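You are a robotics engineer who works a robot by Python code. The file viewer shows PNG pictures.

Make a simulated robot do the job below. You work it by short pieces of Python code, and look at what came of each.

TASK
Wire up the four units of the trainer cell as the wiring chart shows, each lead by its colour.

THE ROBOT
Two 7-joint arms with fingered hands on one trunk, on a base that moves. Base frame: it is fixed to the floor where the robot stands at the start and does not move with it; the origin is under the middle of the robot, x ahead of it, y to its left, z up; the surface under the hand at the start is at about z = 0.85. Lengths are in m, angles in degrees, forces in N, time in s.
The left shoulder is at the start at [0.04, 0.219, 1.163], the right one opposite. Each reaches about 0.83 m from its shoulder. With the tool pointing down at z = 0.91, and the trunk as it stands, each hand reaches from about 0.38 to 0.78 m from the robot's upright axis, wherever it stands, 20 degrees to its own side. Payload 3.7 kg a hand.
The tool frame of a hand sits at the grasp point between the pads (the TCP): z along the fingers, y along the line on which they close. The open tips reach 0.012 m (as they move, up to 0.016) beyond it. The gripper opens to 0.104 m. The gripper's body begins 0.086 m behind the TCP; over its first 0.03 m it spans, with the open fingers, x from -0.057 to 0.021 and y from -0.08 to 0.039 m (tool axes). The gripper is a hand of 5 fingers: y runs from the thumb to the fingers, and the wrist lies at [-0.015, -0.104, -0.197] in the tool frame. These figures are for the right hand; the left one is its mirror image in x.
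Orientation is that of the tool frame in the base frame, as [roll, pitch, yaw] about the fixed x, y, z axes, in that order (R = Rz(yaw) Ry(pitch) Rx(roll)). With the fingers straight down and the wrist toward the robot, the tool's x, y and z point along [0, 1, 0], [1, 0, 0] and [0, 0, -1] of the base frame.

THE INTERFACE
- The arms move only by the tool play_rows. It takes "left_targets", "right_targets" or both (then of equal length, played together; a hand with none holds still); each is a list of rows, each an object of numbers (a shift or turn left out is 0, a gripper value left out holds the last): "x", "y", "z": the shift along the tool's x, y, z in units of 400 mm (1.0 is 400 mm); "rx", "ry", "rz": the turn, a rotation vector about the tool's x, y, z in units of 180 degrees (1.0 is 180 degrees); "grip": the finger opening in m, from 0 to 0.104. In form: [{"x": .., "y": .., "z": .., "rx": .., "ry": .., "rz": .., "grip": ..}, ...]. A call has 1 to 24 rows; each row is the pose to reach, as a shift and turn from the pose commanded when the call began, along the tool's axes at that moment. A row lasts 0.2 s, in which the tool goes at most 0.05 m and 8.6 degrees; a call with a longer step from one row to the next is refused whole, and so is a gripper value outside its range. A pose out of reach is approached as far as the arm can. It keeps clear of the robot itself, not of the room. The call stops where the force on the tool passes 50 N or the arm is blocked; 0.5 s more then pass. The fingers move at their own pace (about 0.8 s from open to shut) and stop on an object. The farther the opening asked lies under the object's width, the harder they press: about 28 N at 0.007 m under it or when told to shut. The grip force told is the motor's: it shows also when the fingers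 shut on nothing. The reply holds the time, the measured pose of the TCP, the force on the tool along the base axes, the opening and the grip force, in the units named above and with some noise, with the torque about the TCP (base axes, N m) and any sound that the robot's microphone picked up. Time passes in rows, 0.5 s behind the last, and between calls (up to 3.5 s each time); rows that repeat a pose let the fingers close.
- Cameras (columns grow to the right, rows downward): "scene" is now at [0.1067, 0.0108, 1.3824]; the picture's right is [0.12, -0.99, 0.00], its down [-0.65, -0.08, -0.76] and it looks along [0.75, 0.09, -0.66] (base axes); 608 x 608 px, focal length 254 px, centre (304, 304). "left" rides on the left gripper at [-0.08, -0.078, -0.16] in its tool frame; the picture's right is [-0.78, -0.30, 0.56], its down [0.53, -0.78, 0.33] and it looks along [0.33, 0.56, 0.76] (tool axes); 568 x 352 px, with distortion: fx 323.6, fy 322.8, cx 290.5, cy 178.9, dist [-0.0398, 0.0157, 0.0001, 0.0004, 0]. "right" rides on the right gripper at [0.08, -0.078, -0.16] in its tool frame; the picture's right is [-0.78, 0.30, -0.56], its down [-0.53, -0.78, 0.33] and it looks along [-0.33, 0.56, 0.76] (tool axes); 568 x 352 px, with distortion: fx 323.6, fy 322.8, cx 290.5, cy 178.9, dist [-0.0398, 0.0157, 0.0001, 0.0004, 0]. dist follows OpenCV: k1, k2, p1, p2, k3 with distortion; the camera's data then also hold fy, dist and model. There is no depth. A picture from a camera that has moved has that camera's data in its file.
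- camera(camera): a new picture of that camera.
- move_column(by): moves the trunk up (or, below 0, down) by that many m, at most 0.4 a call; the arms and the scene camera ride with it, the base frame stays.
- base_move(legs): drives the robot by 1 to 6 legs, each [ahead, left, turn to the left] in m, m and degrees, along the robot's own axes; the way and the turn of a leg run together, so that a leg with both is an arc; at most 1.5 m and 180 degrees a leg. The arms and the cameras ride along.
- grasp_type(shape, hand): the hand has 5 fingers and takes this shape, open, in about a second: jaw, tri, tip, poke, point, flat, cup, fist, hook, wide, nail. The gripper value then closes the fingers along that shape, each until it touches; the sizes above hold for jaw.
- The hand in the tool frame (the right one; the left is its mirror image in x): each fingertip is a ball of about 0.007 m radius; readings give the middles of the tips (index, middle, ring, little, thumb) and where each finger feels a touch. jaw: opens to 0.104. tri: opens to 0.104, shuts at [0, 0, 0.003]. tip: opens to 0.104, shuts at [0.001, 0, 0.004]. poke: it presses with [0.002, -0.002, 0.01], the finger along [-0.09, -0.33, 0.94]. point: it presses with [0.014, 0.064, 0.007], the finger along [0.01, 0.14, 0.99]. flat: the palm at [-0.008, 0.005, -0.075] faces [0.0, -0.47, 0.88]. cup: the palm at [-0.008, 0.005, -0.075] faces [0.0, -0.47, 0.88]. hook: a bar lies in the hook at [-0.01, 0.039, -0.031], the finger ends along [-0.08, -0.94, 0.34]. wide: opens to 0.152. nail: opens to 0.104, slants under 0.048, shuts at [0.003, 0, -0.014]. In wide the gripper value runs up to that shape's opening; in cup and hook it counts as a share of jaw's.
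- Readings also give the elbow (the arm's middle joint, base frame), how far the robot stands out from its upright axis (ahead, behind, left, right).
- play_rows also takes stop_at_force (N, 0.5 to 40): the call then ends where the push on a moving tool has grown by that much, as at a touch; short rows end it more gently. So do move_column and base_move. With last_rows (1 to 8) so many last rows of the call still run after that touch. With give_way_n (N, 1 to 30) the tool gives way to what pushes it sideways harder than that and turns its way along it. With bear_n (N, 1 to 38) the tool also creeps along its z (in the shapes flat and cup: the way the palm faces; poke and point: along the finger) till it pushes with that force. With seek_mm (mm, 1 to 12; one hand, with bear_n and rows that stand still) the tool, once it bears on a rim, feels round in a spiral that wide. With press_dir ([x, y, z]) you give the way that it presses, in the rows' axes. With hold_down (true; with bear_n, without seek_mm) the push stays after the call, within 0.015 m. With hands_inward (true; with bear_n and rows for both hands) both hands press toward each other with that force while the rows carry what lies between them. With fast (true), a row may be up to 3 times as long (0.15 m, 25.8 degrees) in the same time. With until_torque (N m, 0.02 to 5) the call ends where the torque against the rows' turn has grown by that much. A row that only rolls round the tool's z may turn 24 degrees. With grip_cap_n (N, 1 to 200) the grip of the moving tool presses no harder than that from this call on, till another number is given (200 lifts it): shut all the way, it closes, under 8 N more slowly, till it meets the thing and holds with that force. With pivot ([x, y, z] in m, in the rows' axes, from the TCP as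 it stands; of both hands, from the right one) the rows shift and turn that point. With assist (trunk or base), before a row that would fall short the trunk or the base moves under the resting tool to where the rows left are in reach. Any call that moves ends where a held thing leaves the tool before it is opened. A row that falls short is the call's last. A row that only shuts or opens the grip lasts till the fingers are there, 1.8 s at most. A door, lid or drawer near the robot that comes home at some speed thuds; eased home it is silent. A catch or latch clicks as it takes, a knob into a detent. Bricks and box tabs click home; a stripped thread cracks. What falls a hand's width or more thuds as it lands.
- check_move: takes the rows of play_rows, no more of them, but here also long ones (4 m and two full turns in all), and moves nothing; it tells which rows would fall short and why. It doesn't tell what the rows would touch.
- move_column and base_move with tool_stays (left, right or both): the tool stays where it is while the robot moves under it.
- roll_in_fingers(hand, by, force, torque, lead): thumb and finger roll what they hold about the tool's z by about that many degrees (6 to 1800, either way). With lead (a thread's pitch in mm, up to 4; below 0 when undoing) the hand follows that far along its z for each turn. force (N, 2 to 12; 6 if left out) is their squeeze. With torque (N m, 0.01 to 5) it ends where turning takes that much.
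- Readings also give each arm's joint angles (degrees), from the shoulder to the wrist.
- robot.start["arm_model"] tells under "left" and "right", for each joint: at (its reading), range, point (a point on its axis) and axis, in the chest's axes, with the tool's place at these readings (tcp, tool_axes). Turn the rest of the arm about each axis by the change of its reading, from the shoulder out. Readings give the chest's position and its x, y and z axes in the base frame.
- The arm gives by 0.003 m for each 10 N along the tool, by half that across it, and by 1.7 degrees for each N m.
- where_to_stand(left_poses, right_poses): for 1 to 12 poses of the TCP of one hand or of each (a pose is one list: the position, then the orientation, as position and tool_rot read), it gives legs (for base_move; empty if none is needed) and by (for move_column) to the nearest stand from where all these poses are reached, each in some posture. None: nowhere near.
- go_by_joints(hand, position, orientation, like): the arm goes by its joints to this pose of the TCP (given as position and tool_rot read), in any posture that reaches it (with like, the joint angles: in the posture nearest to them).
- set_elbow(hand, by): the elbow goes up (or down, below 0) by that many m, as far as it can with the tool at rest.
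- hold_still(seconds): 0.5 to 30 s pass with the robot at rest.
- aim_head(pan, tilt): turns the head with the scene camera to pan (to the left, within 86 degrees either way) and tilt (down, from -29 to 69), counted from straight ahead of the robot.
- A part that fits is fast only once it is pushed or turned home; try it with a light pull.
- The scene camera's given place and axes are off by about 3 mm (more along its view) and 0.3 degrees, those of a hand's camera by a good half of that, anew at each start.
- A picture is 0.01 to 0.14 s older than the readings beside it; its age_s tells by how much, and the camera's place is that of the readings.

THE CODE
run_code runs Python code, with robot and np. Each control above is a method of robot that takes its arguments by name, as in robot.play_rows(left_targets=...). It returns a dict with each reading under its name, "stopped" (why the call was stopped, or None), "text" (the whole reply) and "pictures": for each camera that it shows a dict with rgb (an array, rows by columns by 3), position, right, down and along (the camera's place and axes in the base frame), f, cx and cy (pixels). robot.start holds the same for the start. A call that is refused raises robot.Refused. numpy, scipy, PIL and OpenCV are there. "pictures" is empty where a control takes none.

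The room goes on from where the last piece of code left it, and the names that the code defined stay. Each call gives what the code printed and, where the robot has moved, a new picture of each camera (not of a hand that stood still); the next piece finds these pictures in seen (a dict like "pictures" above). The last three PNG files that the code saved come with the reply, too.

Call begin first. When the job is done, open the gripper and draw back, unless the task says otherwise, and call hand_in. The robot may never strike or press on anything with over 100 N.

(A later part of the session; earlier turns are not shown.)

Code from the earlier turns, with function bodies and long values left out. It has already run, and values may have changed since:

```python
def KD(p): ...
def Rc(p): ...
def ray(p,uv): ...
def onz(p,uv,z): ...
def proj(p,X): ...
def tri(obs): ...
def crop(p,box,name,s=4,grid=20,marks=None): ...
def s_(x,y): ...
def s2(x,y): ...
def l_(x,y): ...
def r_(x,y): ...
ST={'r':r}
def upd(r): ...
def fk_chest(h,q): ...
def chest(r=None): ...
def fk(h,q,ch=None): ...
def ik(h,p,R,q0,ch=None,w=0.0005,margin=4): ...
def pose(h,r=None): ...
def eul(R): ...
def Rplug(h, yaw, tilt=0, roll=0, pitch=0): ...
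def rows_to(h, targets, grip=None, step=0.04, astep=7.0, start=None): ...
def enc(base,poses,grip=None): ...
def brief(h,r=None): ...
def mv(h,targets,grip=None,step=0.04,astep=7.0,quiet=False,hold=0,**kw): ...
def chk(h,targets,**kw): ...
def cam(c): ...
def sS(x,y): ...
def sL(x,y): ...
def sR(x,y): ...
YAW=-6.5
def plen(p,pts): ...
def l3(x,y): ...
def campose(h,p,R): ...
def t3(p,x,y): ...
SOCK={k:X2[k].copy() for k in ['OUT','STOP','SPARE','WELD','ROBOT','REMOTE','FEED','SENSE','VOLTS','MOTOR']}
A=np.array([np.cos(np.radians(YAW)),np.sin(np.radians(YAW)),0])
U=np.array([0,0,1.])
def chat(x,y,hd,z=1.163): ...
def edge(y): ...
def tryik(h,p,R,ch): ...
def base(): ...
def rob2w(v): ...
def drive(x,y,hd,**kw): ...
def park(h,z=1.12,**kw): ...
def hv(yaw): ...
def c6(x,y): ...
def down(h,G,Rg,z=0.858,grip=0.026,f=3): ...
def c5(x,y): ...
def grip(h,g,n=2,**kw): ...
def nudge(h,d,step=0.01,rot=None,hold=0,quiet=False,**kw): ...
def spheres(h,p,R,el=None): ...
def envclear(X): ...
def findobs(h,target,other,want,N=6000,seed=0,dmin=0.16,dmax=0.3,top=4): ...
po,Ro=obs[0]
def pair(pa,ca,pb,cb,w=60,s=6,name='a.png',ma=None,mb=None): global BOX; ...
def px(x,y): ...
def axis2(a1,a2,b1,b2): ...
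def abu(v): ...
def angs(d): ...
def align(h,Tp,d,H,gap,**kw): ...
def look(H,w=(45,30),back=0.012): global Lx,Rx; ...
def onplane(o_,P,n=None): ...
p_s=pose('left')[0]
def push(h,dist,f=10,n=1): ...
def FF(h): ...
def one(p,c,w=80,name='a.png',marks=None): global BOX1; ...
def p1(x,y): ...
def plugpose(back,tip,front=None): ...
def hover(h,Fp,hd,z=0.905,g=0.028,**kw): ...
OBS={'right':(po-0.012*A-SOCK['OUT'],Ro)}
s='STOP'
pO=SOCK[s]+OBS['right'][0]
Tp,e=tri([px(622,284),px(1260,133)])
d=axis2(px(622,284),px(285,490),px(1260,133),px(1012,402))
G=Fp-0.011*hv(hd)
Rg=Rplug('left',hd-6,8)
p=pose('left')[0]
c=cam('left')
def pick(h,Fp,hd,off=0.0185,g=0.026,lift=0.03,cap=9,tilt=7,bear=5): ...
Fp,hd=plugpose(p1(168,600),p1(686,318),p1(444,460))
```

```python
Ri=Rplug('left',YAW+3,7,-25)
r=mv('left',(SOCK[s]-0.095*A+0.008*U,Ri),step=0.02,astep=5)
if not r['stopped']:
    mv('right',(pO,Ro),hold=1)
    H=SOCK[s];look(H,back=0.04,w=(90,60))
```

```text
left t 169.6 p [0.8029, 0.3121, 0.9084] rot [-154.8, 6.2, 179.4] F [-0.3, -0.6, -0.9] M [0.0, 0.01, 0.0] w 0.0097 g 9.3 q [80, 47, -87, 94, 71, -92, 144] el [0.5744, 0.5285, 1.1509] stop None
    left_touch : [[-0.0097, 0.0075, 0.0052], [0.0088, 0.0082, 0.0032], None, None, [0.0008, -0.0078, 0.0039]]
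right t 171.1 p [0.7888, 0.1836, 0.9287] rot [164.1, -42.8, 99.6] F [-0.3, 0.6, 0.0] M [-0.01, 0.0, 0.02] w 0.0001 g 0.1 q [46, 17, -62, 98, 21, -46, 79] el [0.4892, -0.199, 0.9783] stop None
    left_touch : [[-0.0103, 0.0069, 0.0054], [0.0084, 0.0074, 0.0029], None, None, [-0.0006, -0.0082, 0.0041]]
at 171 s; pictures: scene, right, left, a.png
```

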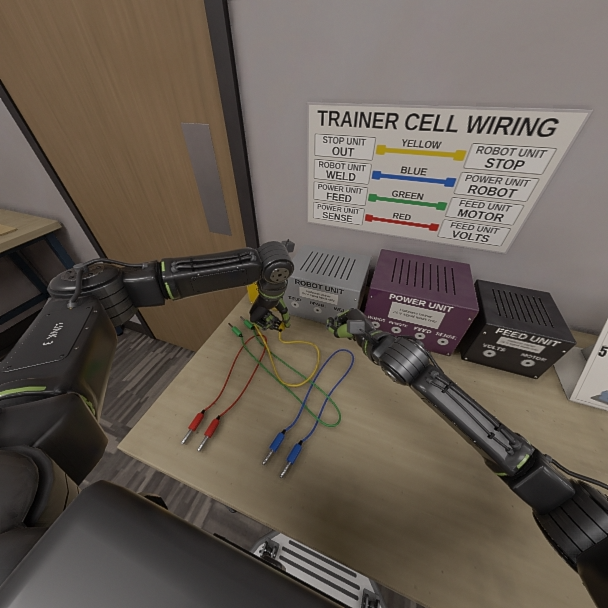

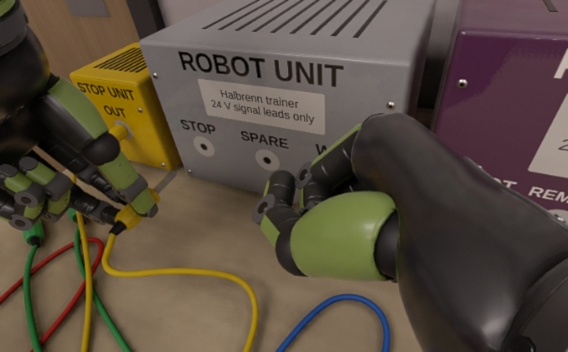

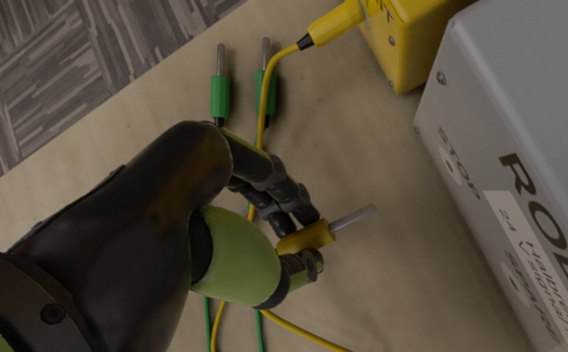

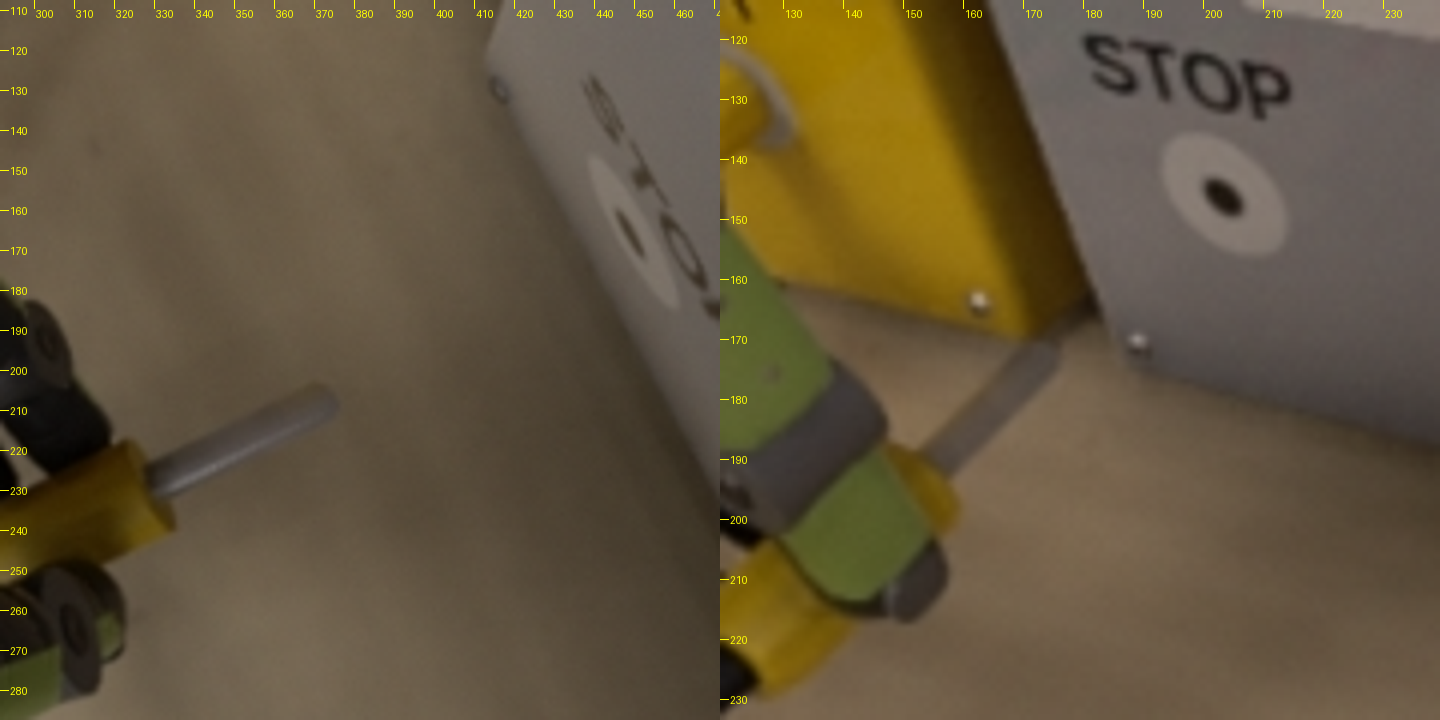

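```python
def measure(h,hl,hr,tl,tr,bl,br):
    global H,Tp,d
    H,e=tri([px(*hl),px(*hr)]);print('hole',H,e)
    Tp,e=tri([px(*tl),px(*tr)]);print('tip',Tp,e,abu(H-Tp))
    d=axis2(px(*tl),px(*bl),px(*tr),px(*br));print(angs(d))
    p,Rr=pose(h);print('in tool',Rr.T@(Tp-p),Rr.T@d)
measure('left',(630,234),(1223,198),(320,402),(1043,357),(160,480),(936,461))
align('left',Tp,d,H,0.010)
look(H,back=0.018,w=(50,35))
```

```text
hole [0.8963 0.3019 0.9047] [array([-0.2, -0. ]), array([ 0.1, -0. ])]
tip [0.8498 0.3046 0.9088] [array([-0.5, -0.1]), array([ 0.3, -0.1])] [46.6  2.6 -4.1]
(np.float64(-5.3), np.float64(-0.5))
in tool [-0.0469 -0.0038  0.0073] [-0.9898 -0.0253  0.1403]
left t 172.4 p [0.8404, 0.3108, 0.9047] rot [-155.0, 6.9, 178.2] F [-0.4, 0.0, -0.8] M [0.01, 0.0, -0.02] w 0.0097 g 9.1 q [80, 42, -86, 85, 70, -91, 138] el [0.5888, 0.5079, 1.1463] stop None
    left_touch : [[-0.0091, 0.0067, 0.0047], [0.0086, 0.0084, 0.0036], None, None, [-0.0004, -0.0076, 0.004]]
at 172 s; pictures: scene, left, a.png
```

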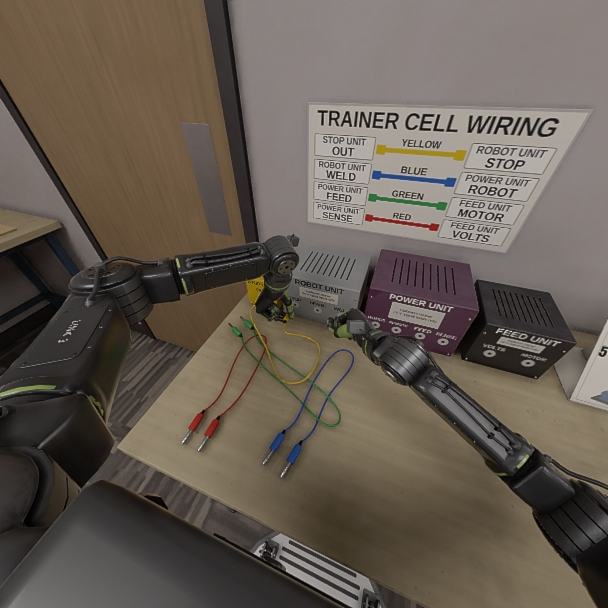

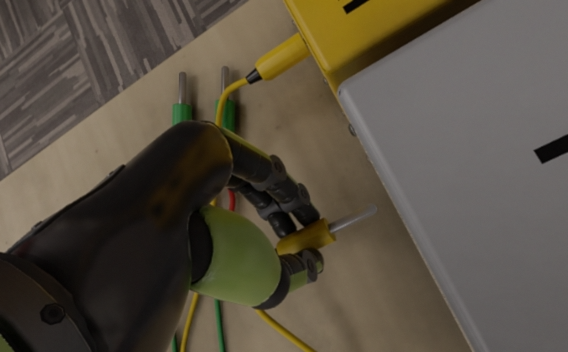

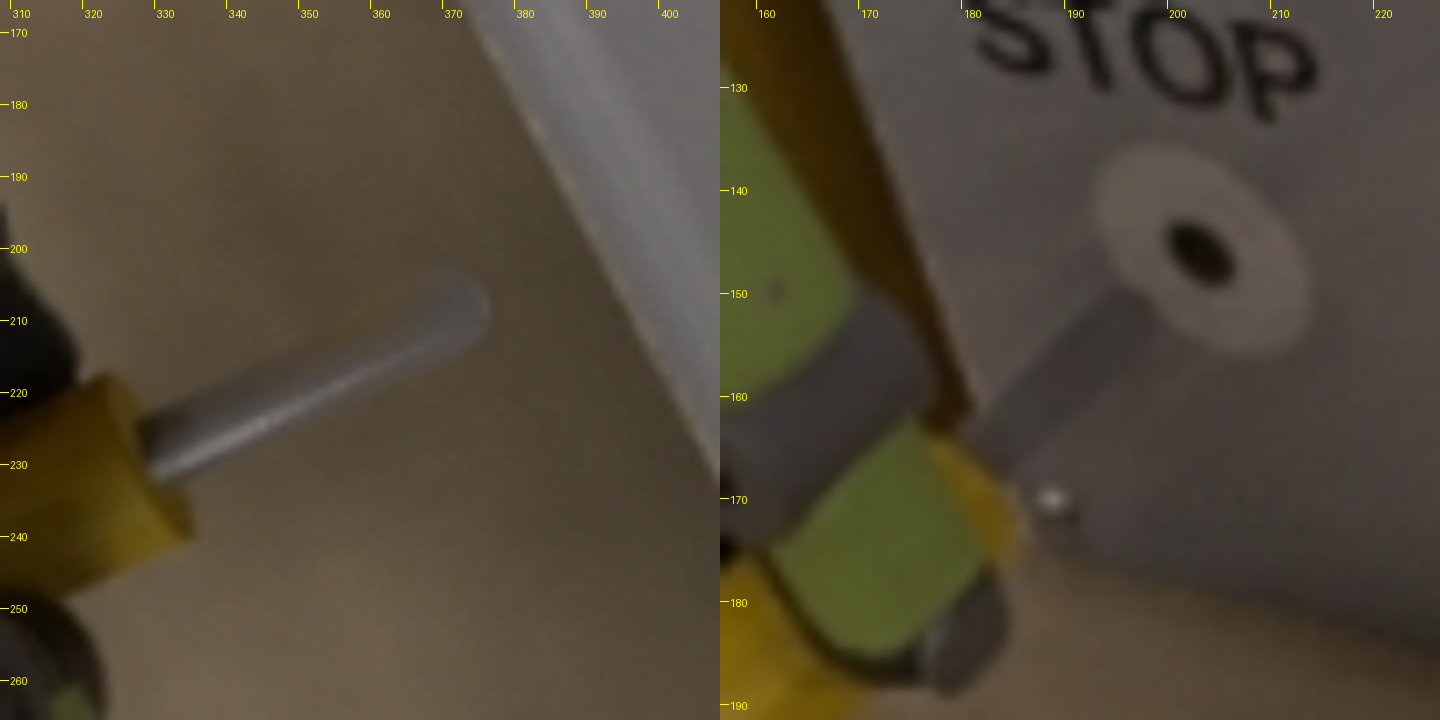

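```python
def fine(h,hole,tip,tip_own,enter=True):
    global p_s,off
    Hr=onplane(px(*hole),H)
    T2,e=tri([px(*tip),px(*tip_own)]);g=(H-T2)@A;print('stereo',abu(H-T2),e)
    gap=(g+0.010)/2
    off=Hr-onplane(px(*tip),H-gap*A);print('offset',abu(off))
    if not enter or np.abs(abu(off)[1:]).max()>4: return
    nudge(h,off-0.007*A,hold=1,quiet=True)
    p_s=pose(h)[0]
    r=nudge(h,0.014*A,step=0.002,stop_at_force=4,hold=2)
    print(abu(pose(h)[0]-p_s))
    look(H,back=0.01,w=(55,45) if h=='left' else (45,55))
fine('left',(1201,255),(1132,321),(452,308))
```

```text
stereo [10.3 -0.7  0.7] [array([ 0.1, -0. ]), array([-0.2, -0.1])]
offset [10.1 -0.9  0.8]
left t 175.5 p [0.8581, 0.3094, 0.9062] rot [-155.0, 6.9, 178.3] F [-0.17, 0.53, -0.7] M [-0.01, 0.01, 0.0] w 0.0097 g 9.4 q [81, 40, -86, 80, 70, -90, 136] el [0.5975, 0.496, 1.1464] stop None
    left_touch : [[-0.0091, 0.0084, 0.0048], [0.0083, 0.0081, 0.0035], None, None, [-0.0016, -0.0085, 0.0039]]
[16.4  1.9  0.8]
at 176 s; pictures: scene, left, a.png
```

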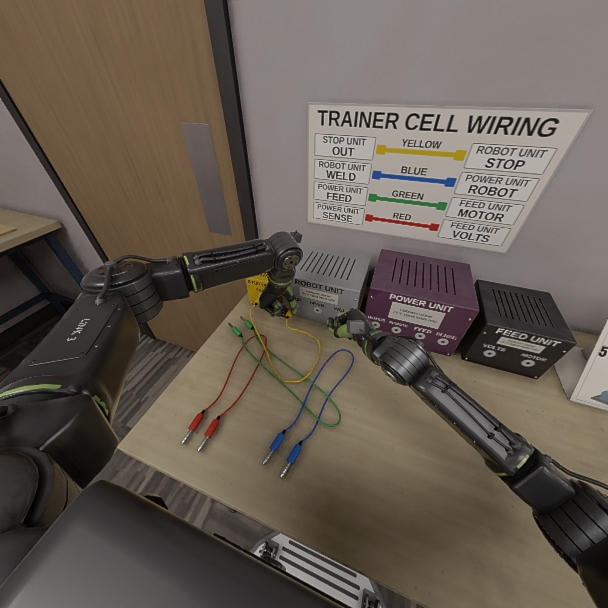

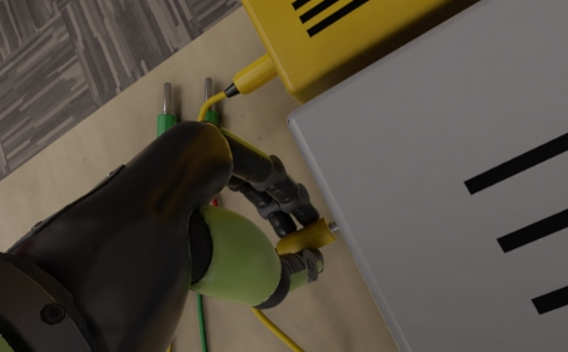

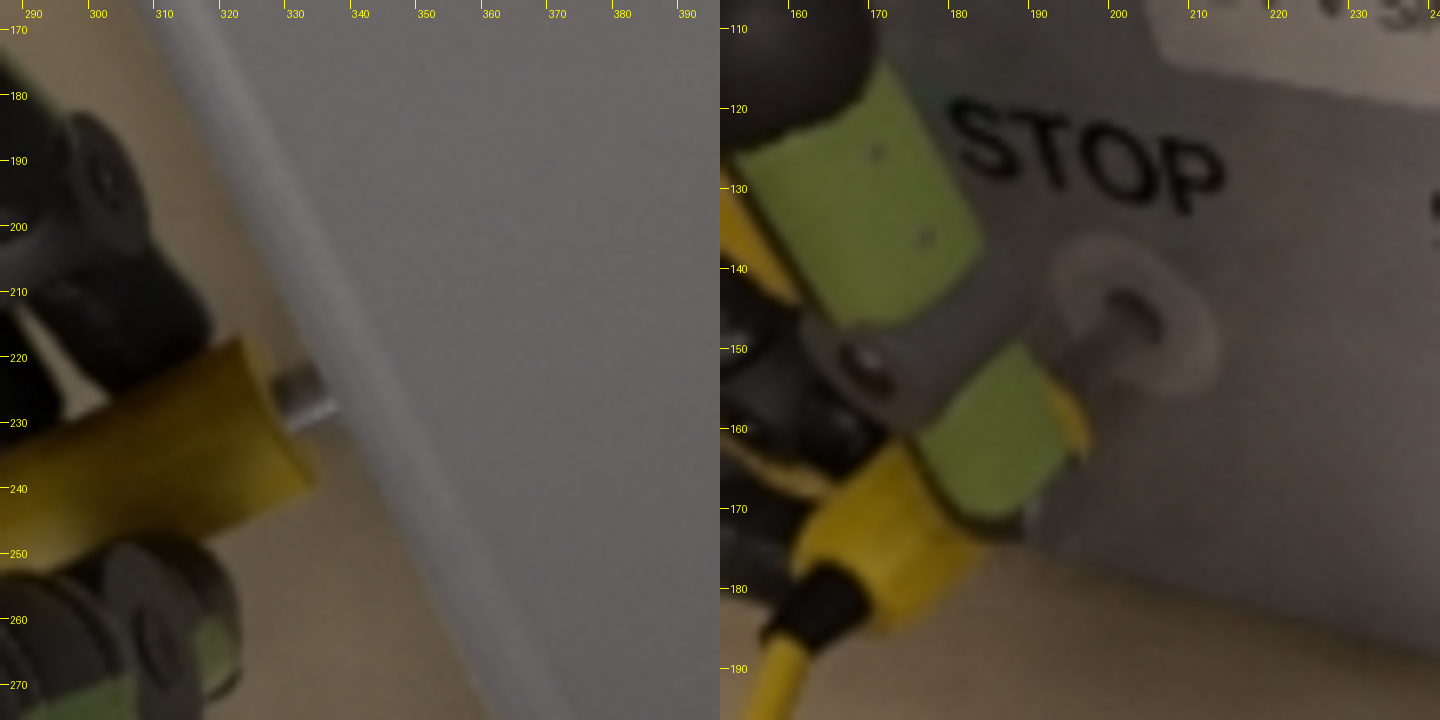

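```python
def seat(h,fmax=16,n=12):
    grip(h,0.0,n=2,grip_cap_n=22)
    snap=False
    for i in range(n):
        F=np.array(ST['r'].get(h+'_mean force',ST['r'][h+'_ft_force']))
        lat=F-(F@A)*A;c=lat*0.00012 if i else 0*lat
        r=nudge(h,(0.002 if snap else 0.003)*A+c,step=0.0012,stop_at_force=12,hold=2,quiet=True)
        F=np.array(r.get(h+'_mean force',r[h+'_ft_force']))
        print('travel',abu(pose(h)[0]-p_s),'F',abu(F)/1000,'w',r[h+'_width'],r['stopped'],r.get('heard'))
        snap=snap or 'snap' in str(r.get('heard'))
        if r['stopped'] or -F@A>fmax: break
    print('snap',snap,r.get(h+'_touch'))
    return snap
def release(h,g=0.030):
    nudge(h,-0.003*A,step=0.002,quiet=True)
    grip(h,g,n=3)
    p,Rr=pose(h)
    mv(h,[(p-0.005*A,Rr),(p-0.015*A-0.035*Rr[:,2],Rr),(p-0.07*A-0.035*Rr[:,2]+0.02*U,Rr)],step=0.015)
    look(H,back=0.015,w=(70,45) if h=='left' else (45,70))
sn=seat('left')
look(H,back=0.01,w=(55,45))
```

```text
left t 176.4 p [0.8582, 0.3093, 0.9062] rot [-155.0, 6.9, 178.3] F [-0.08, 0.49, -0.45] M [-0.02, -0.01, -0.01] w 0.008 g 21.9 q [81, 40, -86, 80, 70, -90, 136] el [0.5975, 0.496, 1.1464] stop None
    left_touch : [[-0.0091, 0.0082, 0.0055], [0.008, 0.0076, 0.0025], None, None, [-0.0011, -0.008, 0.0021]]
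   tips [[-0.0088, 0.0127, 0.0042], [0.0079, 0.0135, 0.0039]] [-0.0015, -0.0119, 0.0027]
travel [16.3  1.   0.2] F [-1.5829  0.5544  0.13  ] w 0.008 None None
travel [20.9  0.7  1. ] F [-5.3739  0.8773 -0.42  ] w 0.008 None None
travel [23.4  0.3 -0.8] F [-3.7275  0.5616 -0.47  ] w 0.0085 None None
travel [25.1  1.8  0.5] F [-5.0944  0.4562 -0.42  ] w 0.0084 None None
travel [26.8 -0.1 -1. ] F [-6.9908  1.7297 -0.3   ] w 0.0076 None None
travel [28.7  2.1 -0.3] F [-11.1142   1.7028   0.04  ] w 0.0076 None None
travel [33.2  1.4 -1.2] F [-8.7989  1.0809 -0.17  ] w 0.0076 None None
travel [36.5  3.1 -0.8] F [-9.3036  1.0938 -0.68  ] w 0.0081 None None
travel [38.8  2.  -0.4] F [-11.0161   0.5766  -0.47  ] w 0.0082 None snap
travel [39.1  2.  -0.4] F [-13.6302   1.4362   0.04  ] w 0.0082 None None
travel [39.8  2.8 -0.8] F [-16.7285   0.892   -0.44  ] w 0.0084 None None
snap True [[-0.0073, 0.0066, 0.0048], [0.0096, 0.0075, 0.003], None, None, [0.0011, -0.0084, 0.0034]]
at 190 s; pictures: scene, left, a.png
```

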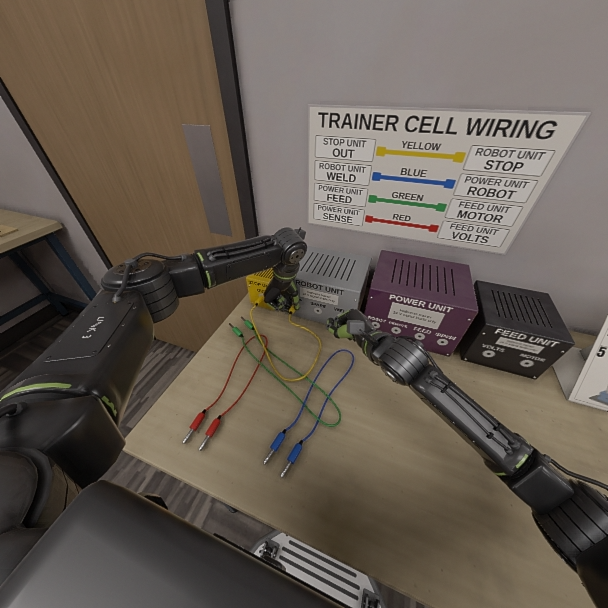

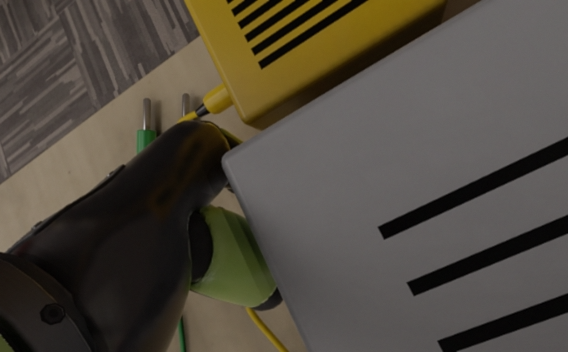

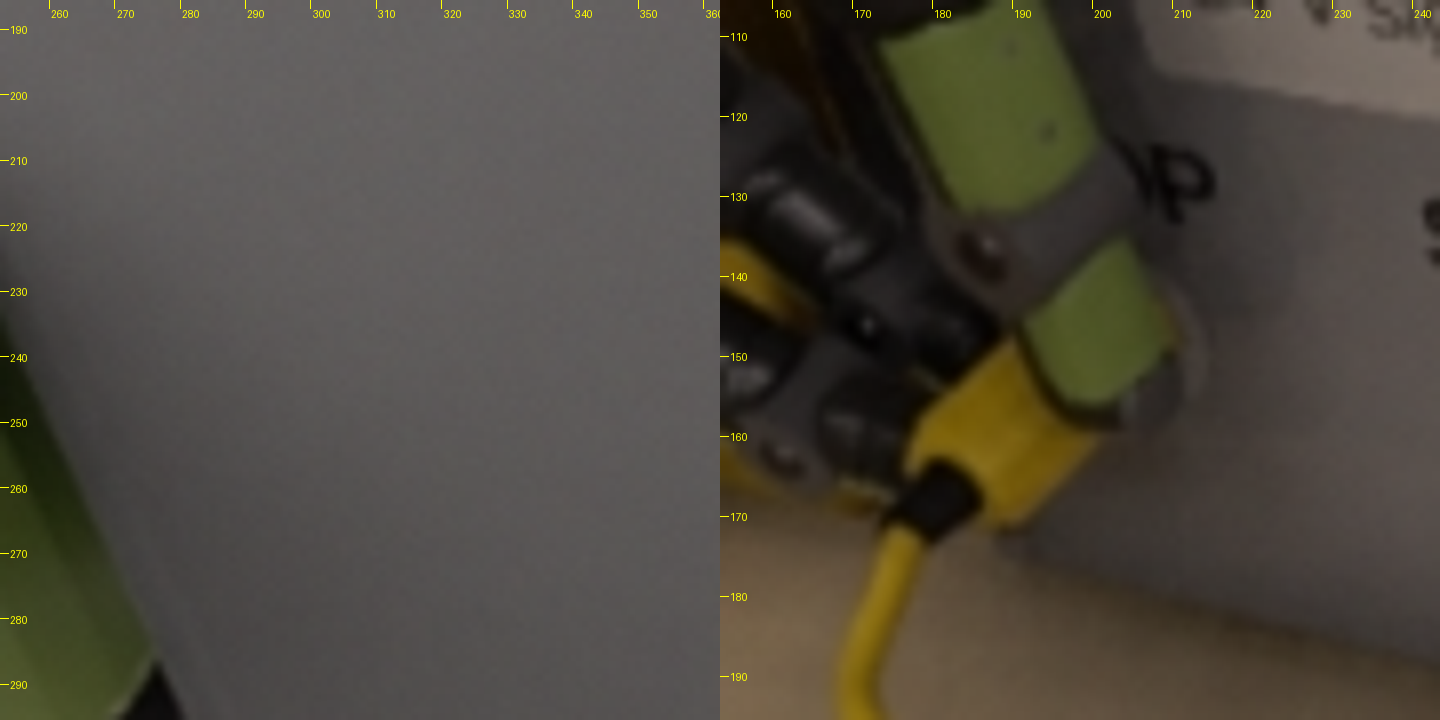

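```python
release('left')
```

```text
left t 193.8 p [0.8798, 0.3063, 0.904] rot [-154.9, 6.4, 178.0] F [-1.04, 0.59, 0.12] M [-0.06, -0.01, 0.01] w 0.0284 g 0.0 q [81, 36, -86, 71, 70, -89, 131] el [0.6067, 0.4741, 1.1485] stop None
   tips [[-0.0079, 0.0233, 0.0043], [0.0089, 0.0227, 0.0036]] [0.0002, -0.0221, 0.0032]
left t 196.0 p [0.8113, 0.3295, 0.9585] rot [-154.9, 6.8, 178.0] F [-0.1, 0.2, 0.3] M [0.03, 0.04, 0.04] w 0.0284 g 0.2 q [84, 48, -82, 94, 73, -98, 139] el [0.5698, 0.5355, 1.1685] stop None
at 196 s; pictures: scene, left, a.png
```

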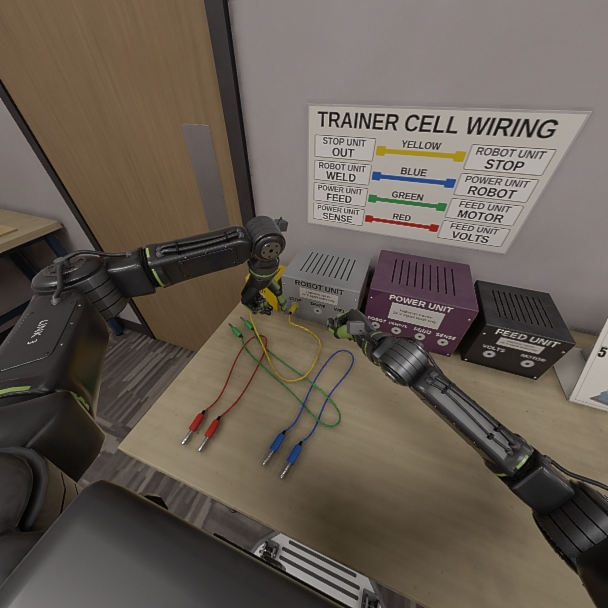

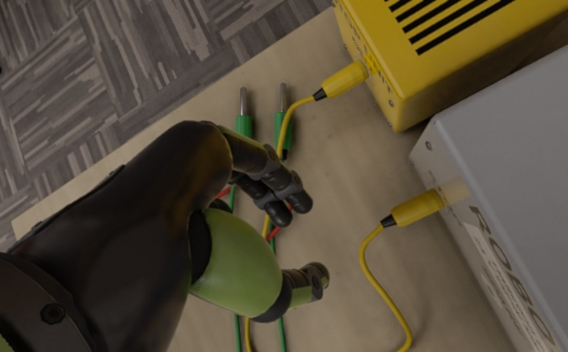

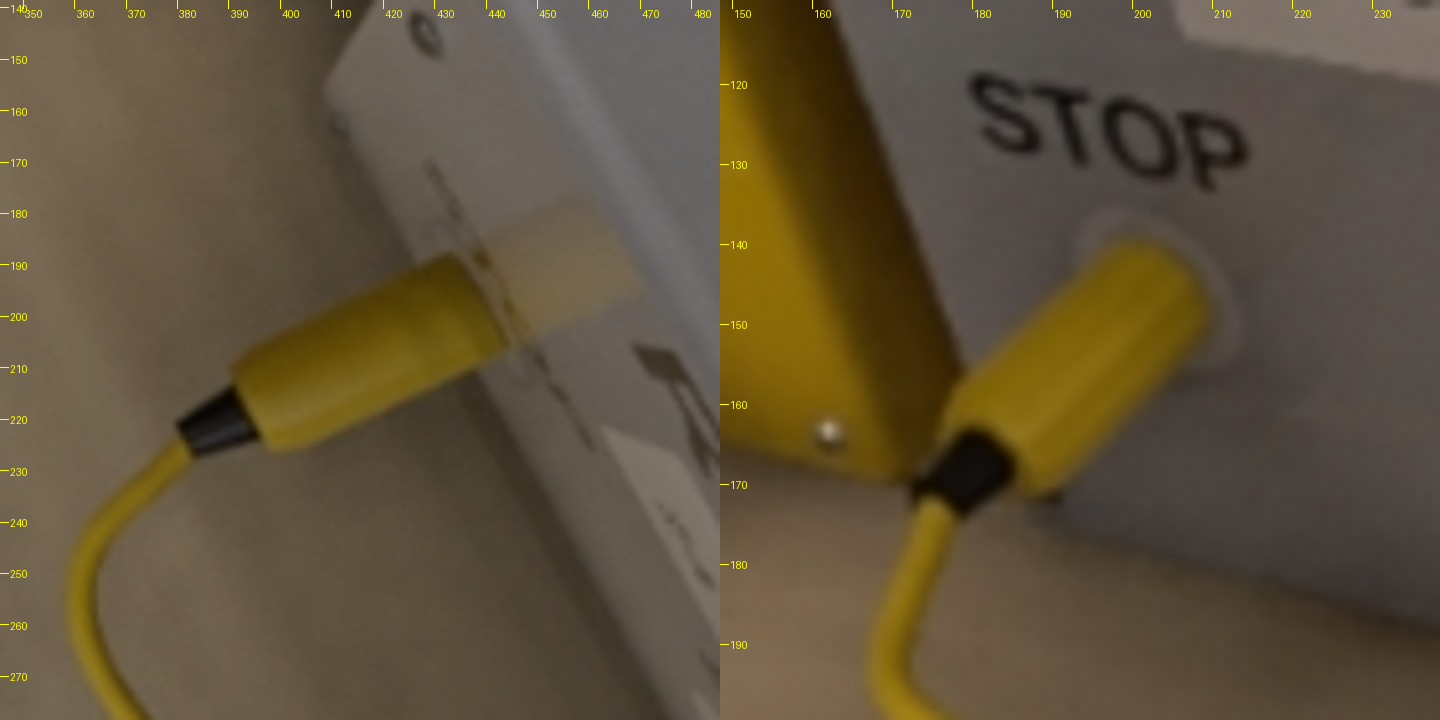

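```python
p,Rr=pose('right')
mv('right',[(p+np.array([-0.06,-0.07,0.07]),Rr),(np.array([0.66,-0.08,1.08]),Rplug('right',90,20)),(np.array([0.62,-0.2,1.12]),Rplug('right',84,0))])
mv('left',[(np.array([0.76,0.34,1.0]),Rplug('left',-20,8,-15)),(np.array([0.68,0.38,1.0]),Rplug('left',-90,8))])
for st in [(0.245,-0.04,-6.5),(0.2,-0.04,-6.5),(0.2,0.05,-6.5)]:
    for P_,hd in [((0.535,0.24,0.863),162),((0.523,0.20,0.863),162),((0.535,0.42,0.863),171)]:
        q,e,a=ik('left',np.array(P_),Rplug('left',hd,7),np.array([50,60,-40,100,90,-80,-60.]),chat(*st));print(st,P_,np.round(q),round(e,3),fk('left',q,chat(*st))[2][3])
```

```text
right t 199.6 p [0.6175, -0.2013, 1.1177] rot [-179.6, -0.3, 84.0] F [0.6, 0.1, -0.2] M [0.01, 0.0, -0.01] w 0.0001 g 0.0 q [74, 72, -41, 131, 78, -97, 52] el [0.3504, -0.405, 1.1728] stop None
left t 203.5 p [0.6798, 0.3797, 0.9971] rot [179.7, 8.1, 90.3] F [0.3, 0.7, 0.8] M [0.01, 0.0, 0.0] w 0.0284 g 0.1 q [83, 88, -82, 137, 62, -64, 64] el [0.3851, 0.6479, 1.1885] stop None
(0.245, -0.04, -6.5) (0.535, 0.24, 0.863) [ 33.  87. -53. 118. 118. -70. -80.] 0.0 [0.3723 0.4839 1.1451]
(0.245, -0.04, -6.5) (0.523, 0.2, 0.863) [ 31.  84. -51. 124. 113. -68. -71.] 0.0 [0.3825 0.4801 1.1273]
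(0.245, -0.04, -6.5) (0.535, 0.42, 0.863) [  42.   99.  -70.   91.  133.  -79. -111.] 0.0 [0.3305 0.4887 1.1914]
(0.2, -0.04, -6.5) (0.535, 0.24, 0.863) [ 32.  78. -45. 109. 114. -79. -78.] 0.0 [0.3535 0.4722 1.1044]
(0.2, -0.04, -6.5) (0.523, 0.2, 0.863) [ 32.  75. -45. 115. 111. -77. -70.] 0.0 [0.3621 0.4663 1.0899]
(0.2, -0.04, -6.5) (0.535, 0.42, 0.863) [  35.   91.  -57.   82.  129.  -85. -107.] 0.0 [0.3169 0.4863 1.1605]
(0.2, 0.05, -6.5) (0.535, 0.24, 0.863) [ 35.  65. -45. 115. 104. -80. -61.] 0.0 [0.3932 0.5312 1.0518]
(0.2, 0.05, -6.5) (0.523, 0.2, 0.863) [ 37.  60. -47. 119. 100. -79. -53.] 0.0 [0.4085 0.515  1.0341]
(0.2, 0.05, -6.5) (0.535, 0.42, 0.863) [ 35.  90. -55.  99. 126. -76. -92.] 0.0 [0.3201 0.5757 1.1566]
at 204 s; pictures: scene, right, left
```

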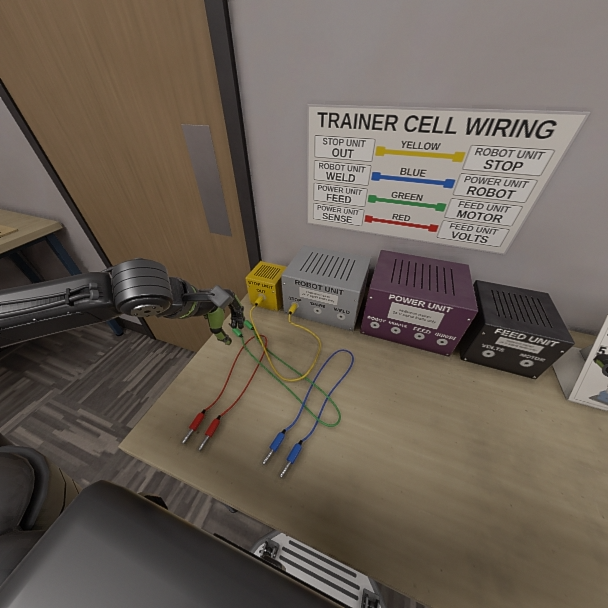

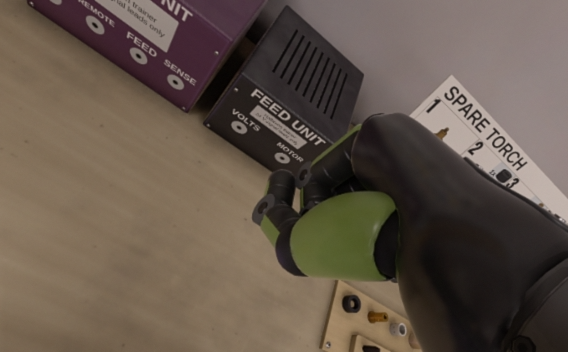

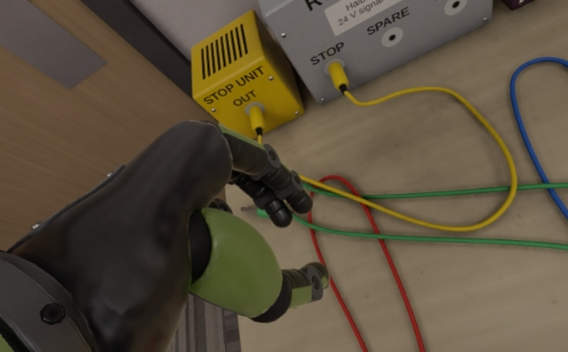

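```python
drive(0.24,-0.03,-6.5)
r=upd(robot.aim_head(pan=20,tilt=48))
Sx=cam('scene')
way=[(np.array([0.62,0.27,0.98]),Rplug('left',-145,8)),(np.array([0.55,0.235,0.95]),Rplug('left',162,8))]
chk('left',way+[(np.array([0.535,0.24,0.862]),Rplug('left',162,8))])
mv('left',way)
hover('left',np.array([0.522,0.2465,0.858]),162)
```

```text
base [0.2428, -0.0303, -6.6] None 205.5
every row is in reach
left fingertips at the last pose, as now bent (base frame): [[0.521, 0.221, 0.859], [0.537, 0.216, 0.857], [0.569, 0.237, 0.914], [0.58, 0.234, 0.918], [0.542, 0.262, 0.859]]
left t 210.1 p [0.5506, 0.2359, 0.9491] rot [179.9, 7.8, -18.2] F [0.8, -0.1, 0.8] M [0.01, 0.02, -0.04] w 0.0284 g 0.0 q [75, 86, -83, 118, 123, -78, -73] el [0.3838, 0.4906, 1.1815] stop None
left t 211.1 p [0.5512, 0.2345, 0.9062] rot [-179.8, 8.2, -17.8] F [0.0, 0.1, 0.0] M [-0.01, -0.01, -0.01] w 0.0263 g 0.1 q [70, 84, -86, 116, 120, -72, -76] el [0.392, 0.4871, 1.1706] stop None
at 211 s; pictures: scene, right, left, a.png
```

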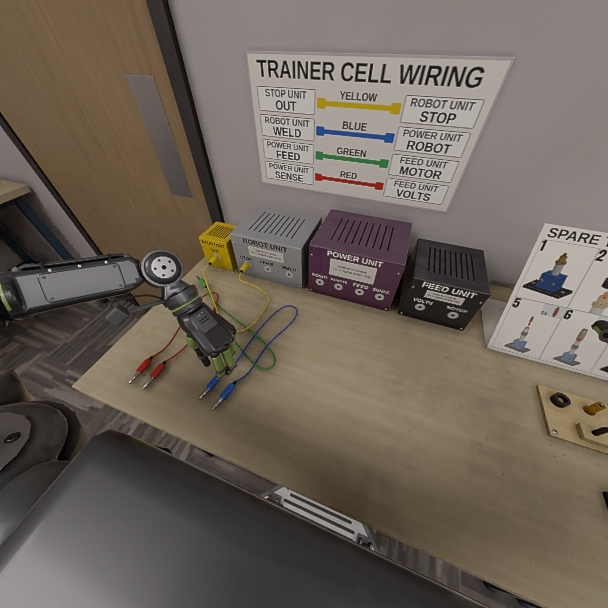

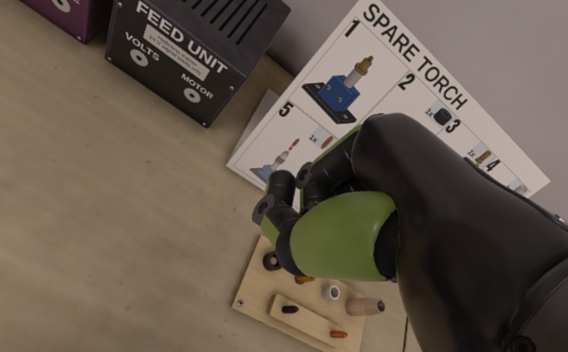

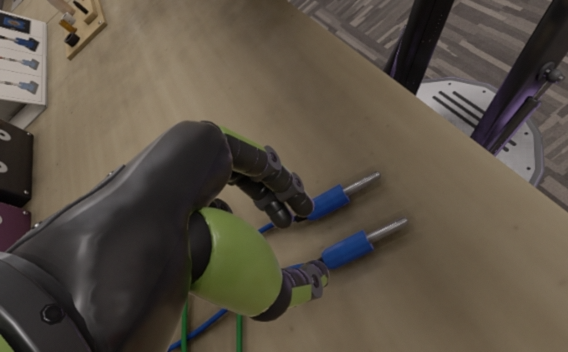

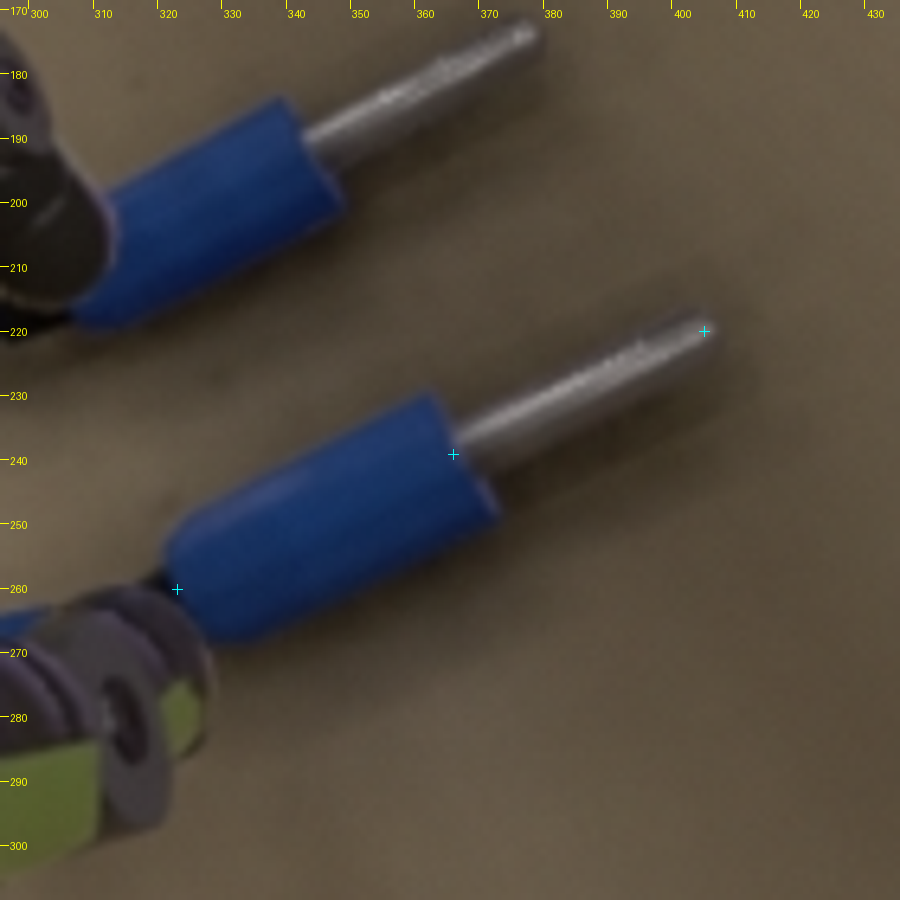

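```python
Fp,hd=plugpose(p1(180,592),p1(716,333),p1(465,455))
pick('left',Fp,hd)
```

```text
front [0.5212 0.2474 0.858 ] hd 161.8 len 0.0637
xy err [ 0.002  -0.0006  0.    ]
left t 213.8 p [0.5396, 0.243, 0.8643] rot [179.8, 7.0, -18.5] F [0.0, -0.5, -0.7] M [-0.03, 0.02, 0.01] w 0.0246 g 0.0 q [65, 85, -89, 116, 118, -66, -82] el [0.3864, 0.4885, 1.1664] stop stopped in row 8 (left hand): the force on the tool changed by as much as was asked; the commanded pose now lies on the row's line, as far along as the tool got
    stopped in row 8 (left hand) : the force on the tool changed by as much as was asked; the commanded pose now lies on the row's line, as far along as the tool got
left t 216.2 p [0.5378, 0.2434, 0.8629] rot [179.7, 6.9, -18.5] F [-0.03, -0.9, 3.78] M [-0.07, -0.01, -0.01] w 0.0091 g 8.8 q [64, 85, -89, 115, 118, -66, -83] el [0.3828, 0.4882, 1.1675] stop None
    left_touch : [[-0.0089, 0.0078, 0.0049], [0.0109, 0.0085, 0.0071], None, None, [0.0005, -0.0077, 0.0032]]
left t 217.6 p [0.5378, 0.2446, 0.8896] rot [179.9, 7.0, -18.4] F [-0.6, 0.7, 0.0] M [-0.02, -0.01, 0.0] w 0.0091 g 9.1 q [66, 87, -86, 118, 119, -70, -80] el [0.3767, 0.4893, 1.175] stop None
    left_touch : [[-0.0089, 0.0072, 0.0056], [0.0089, 0.0078, 0.0041], None, None, [0.0008, -0.008, 0.0026]]
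[[-0.0082, 0.012, 0.0056], [0.0088, 0.0131, 0.0037], [0.0256, -0.0042, -0.0663], [0.0367, -0.0059, -0.071], [0.0, -0.0136, 0.0027]]
at 218 s; pictures: scene, left, a.png
```

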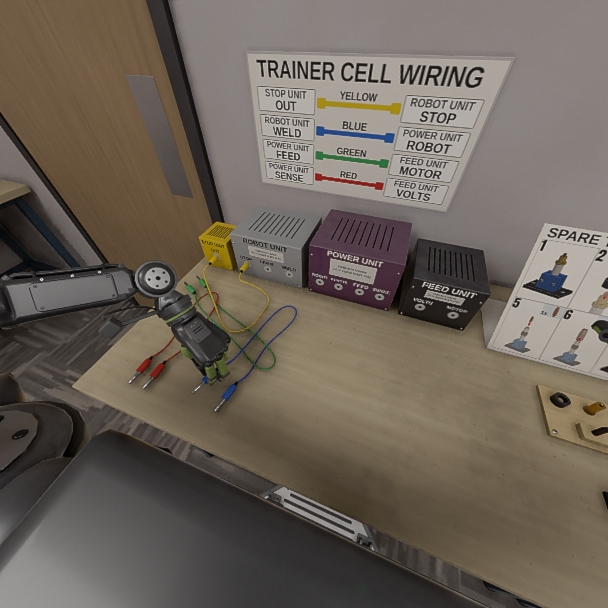

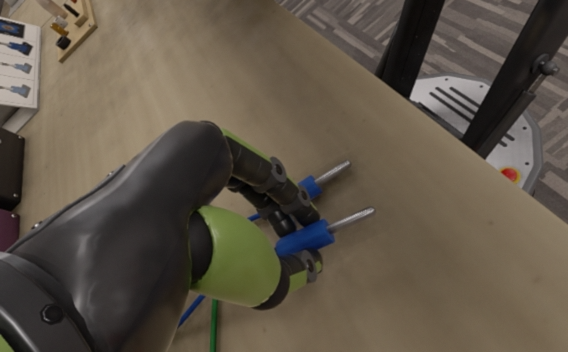

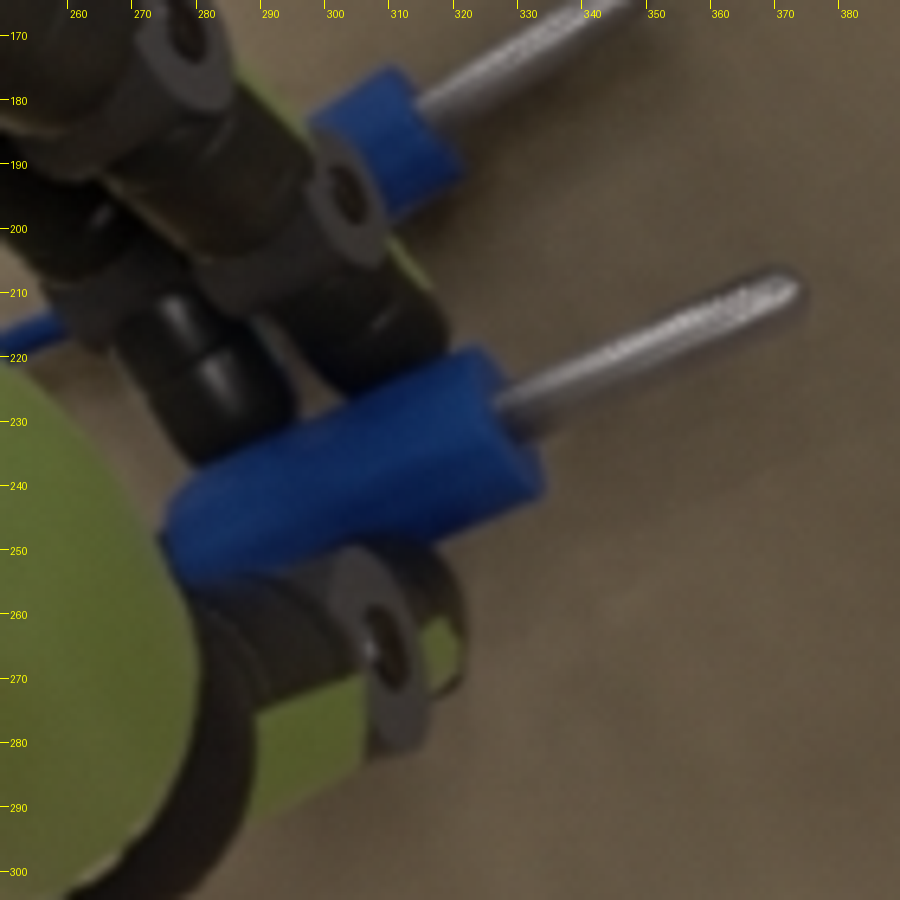

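```python
def observe(s,h='right'):
    pO=SOCK[s]+OBS[h][0];Ro=OBS[h][1];sg=1 if h=='right' else -1
    p,R=pose(h);way=[]
    if np.linalg.norm(p-pO)>0.2: way=[(pO+np.array([-0.10,-0.17*sg,0.13]),Rplug(h,YAW+95*sg,20))]
    way+=[(pO+np.array([-0.05,-0.06*sg,0.04]),Ro),(pO,Ro)]
    return mv(h,way,hold=1)
def pre(s,h='left'):
    global H
    H=SOCK[s];look(H,back=0.04,w=(90,60) if h=='left' else (60,90))
s='WELD'
way=[(np.array([0.57,0.245,0.92]),Rplug('left',-165,7)),(np.array([0.67,0.225,0.925]),Rplug('left',-85,7,-10)),(np.array([0.75,0.185,0.92]),Rplug('left',-25,7,-22)),(SOCK[s]-0.095*A+0.008*U,Ri)]
chk('left',way+[(SOCK[s]-0.015*A,Ri)])
r=mv('left',way,step=0.03,astep=6)
if not r['stopped']:
    observe(s);pre(s)
```

```text
left hand would fall short: row 10, 11 (row 10: joint 7 at its end (1 is at the shoulder); short by 0.006 m and 55.0 degrees; another posture of the arm reaches the last pose; with assist the robot looks for a place from which the rows are in reach)
left fingertips at the last pose, as now bent (base frame): [[0.876, 0.174, 0.896], [0.858, 0.176, 0.894], [0.834, 0.19, 0.963], [0.822, 0.191, 0.967], [0.865, 0.153, 0.907]]
left t 225.7 p [0.7848, 0.1745, 0.9112] rot [-154.9, 6.3, 179.7] F [1.0, 0.4, -0.7] M [0.02, 0.0, 0.0] w 0.0089 g 9.4 q [72, 48, -75, 95, 66, -98, 141] el [0.5466, 0.3793, 1.1258] stop None
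    left_touch : [[-0.0085, 0.0076, 0.0051], [0.0097, 0.0085, 0.0043], None, None, [0.0004, -0.0081, 0.0037]]
right t 229.7 p [0.7689, 0.045, 0.9293] rot [164.2, -43.0, 99.2] F [-0.4, -0.3, 0.5] M [0.03, -0.01, 0.0] w 0.0001 g 0.1 q [46, 15, -63, 97, 18, -47, 82] el [0.4791, -0.3441, 0.9772] stop None
    left_touch : [[-0.0091, 0.0075, 0.0045], [0.0093, 0.0084, 0.0039], None, None, [-0.001, -0.0084, 0.0047]]
at 230 s; pictures: scene, right, left, a.png
```

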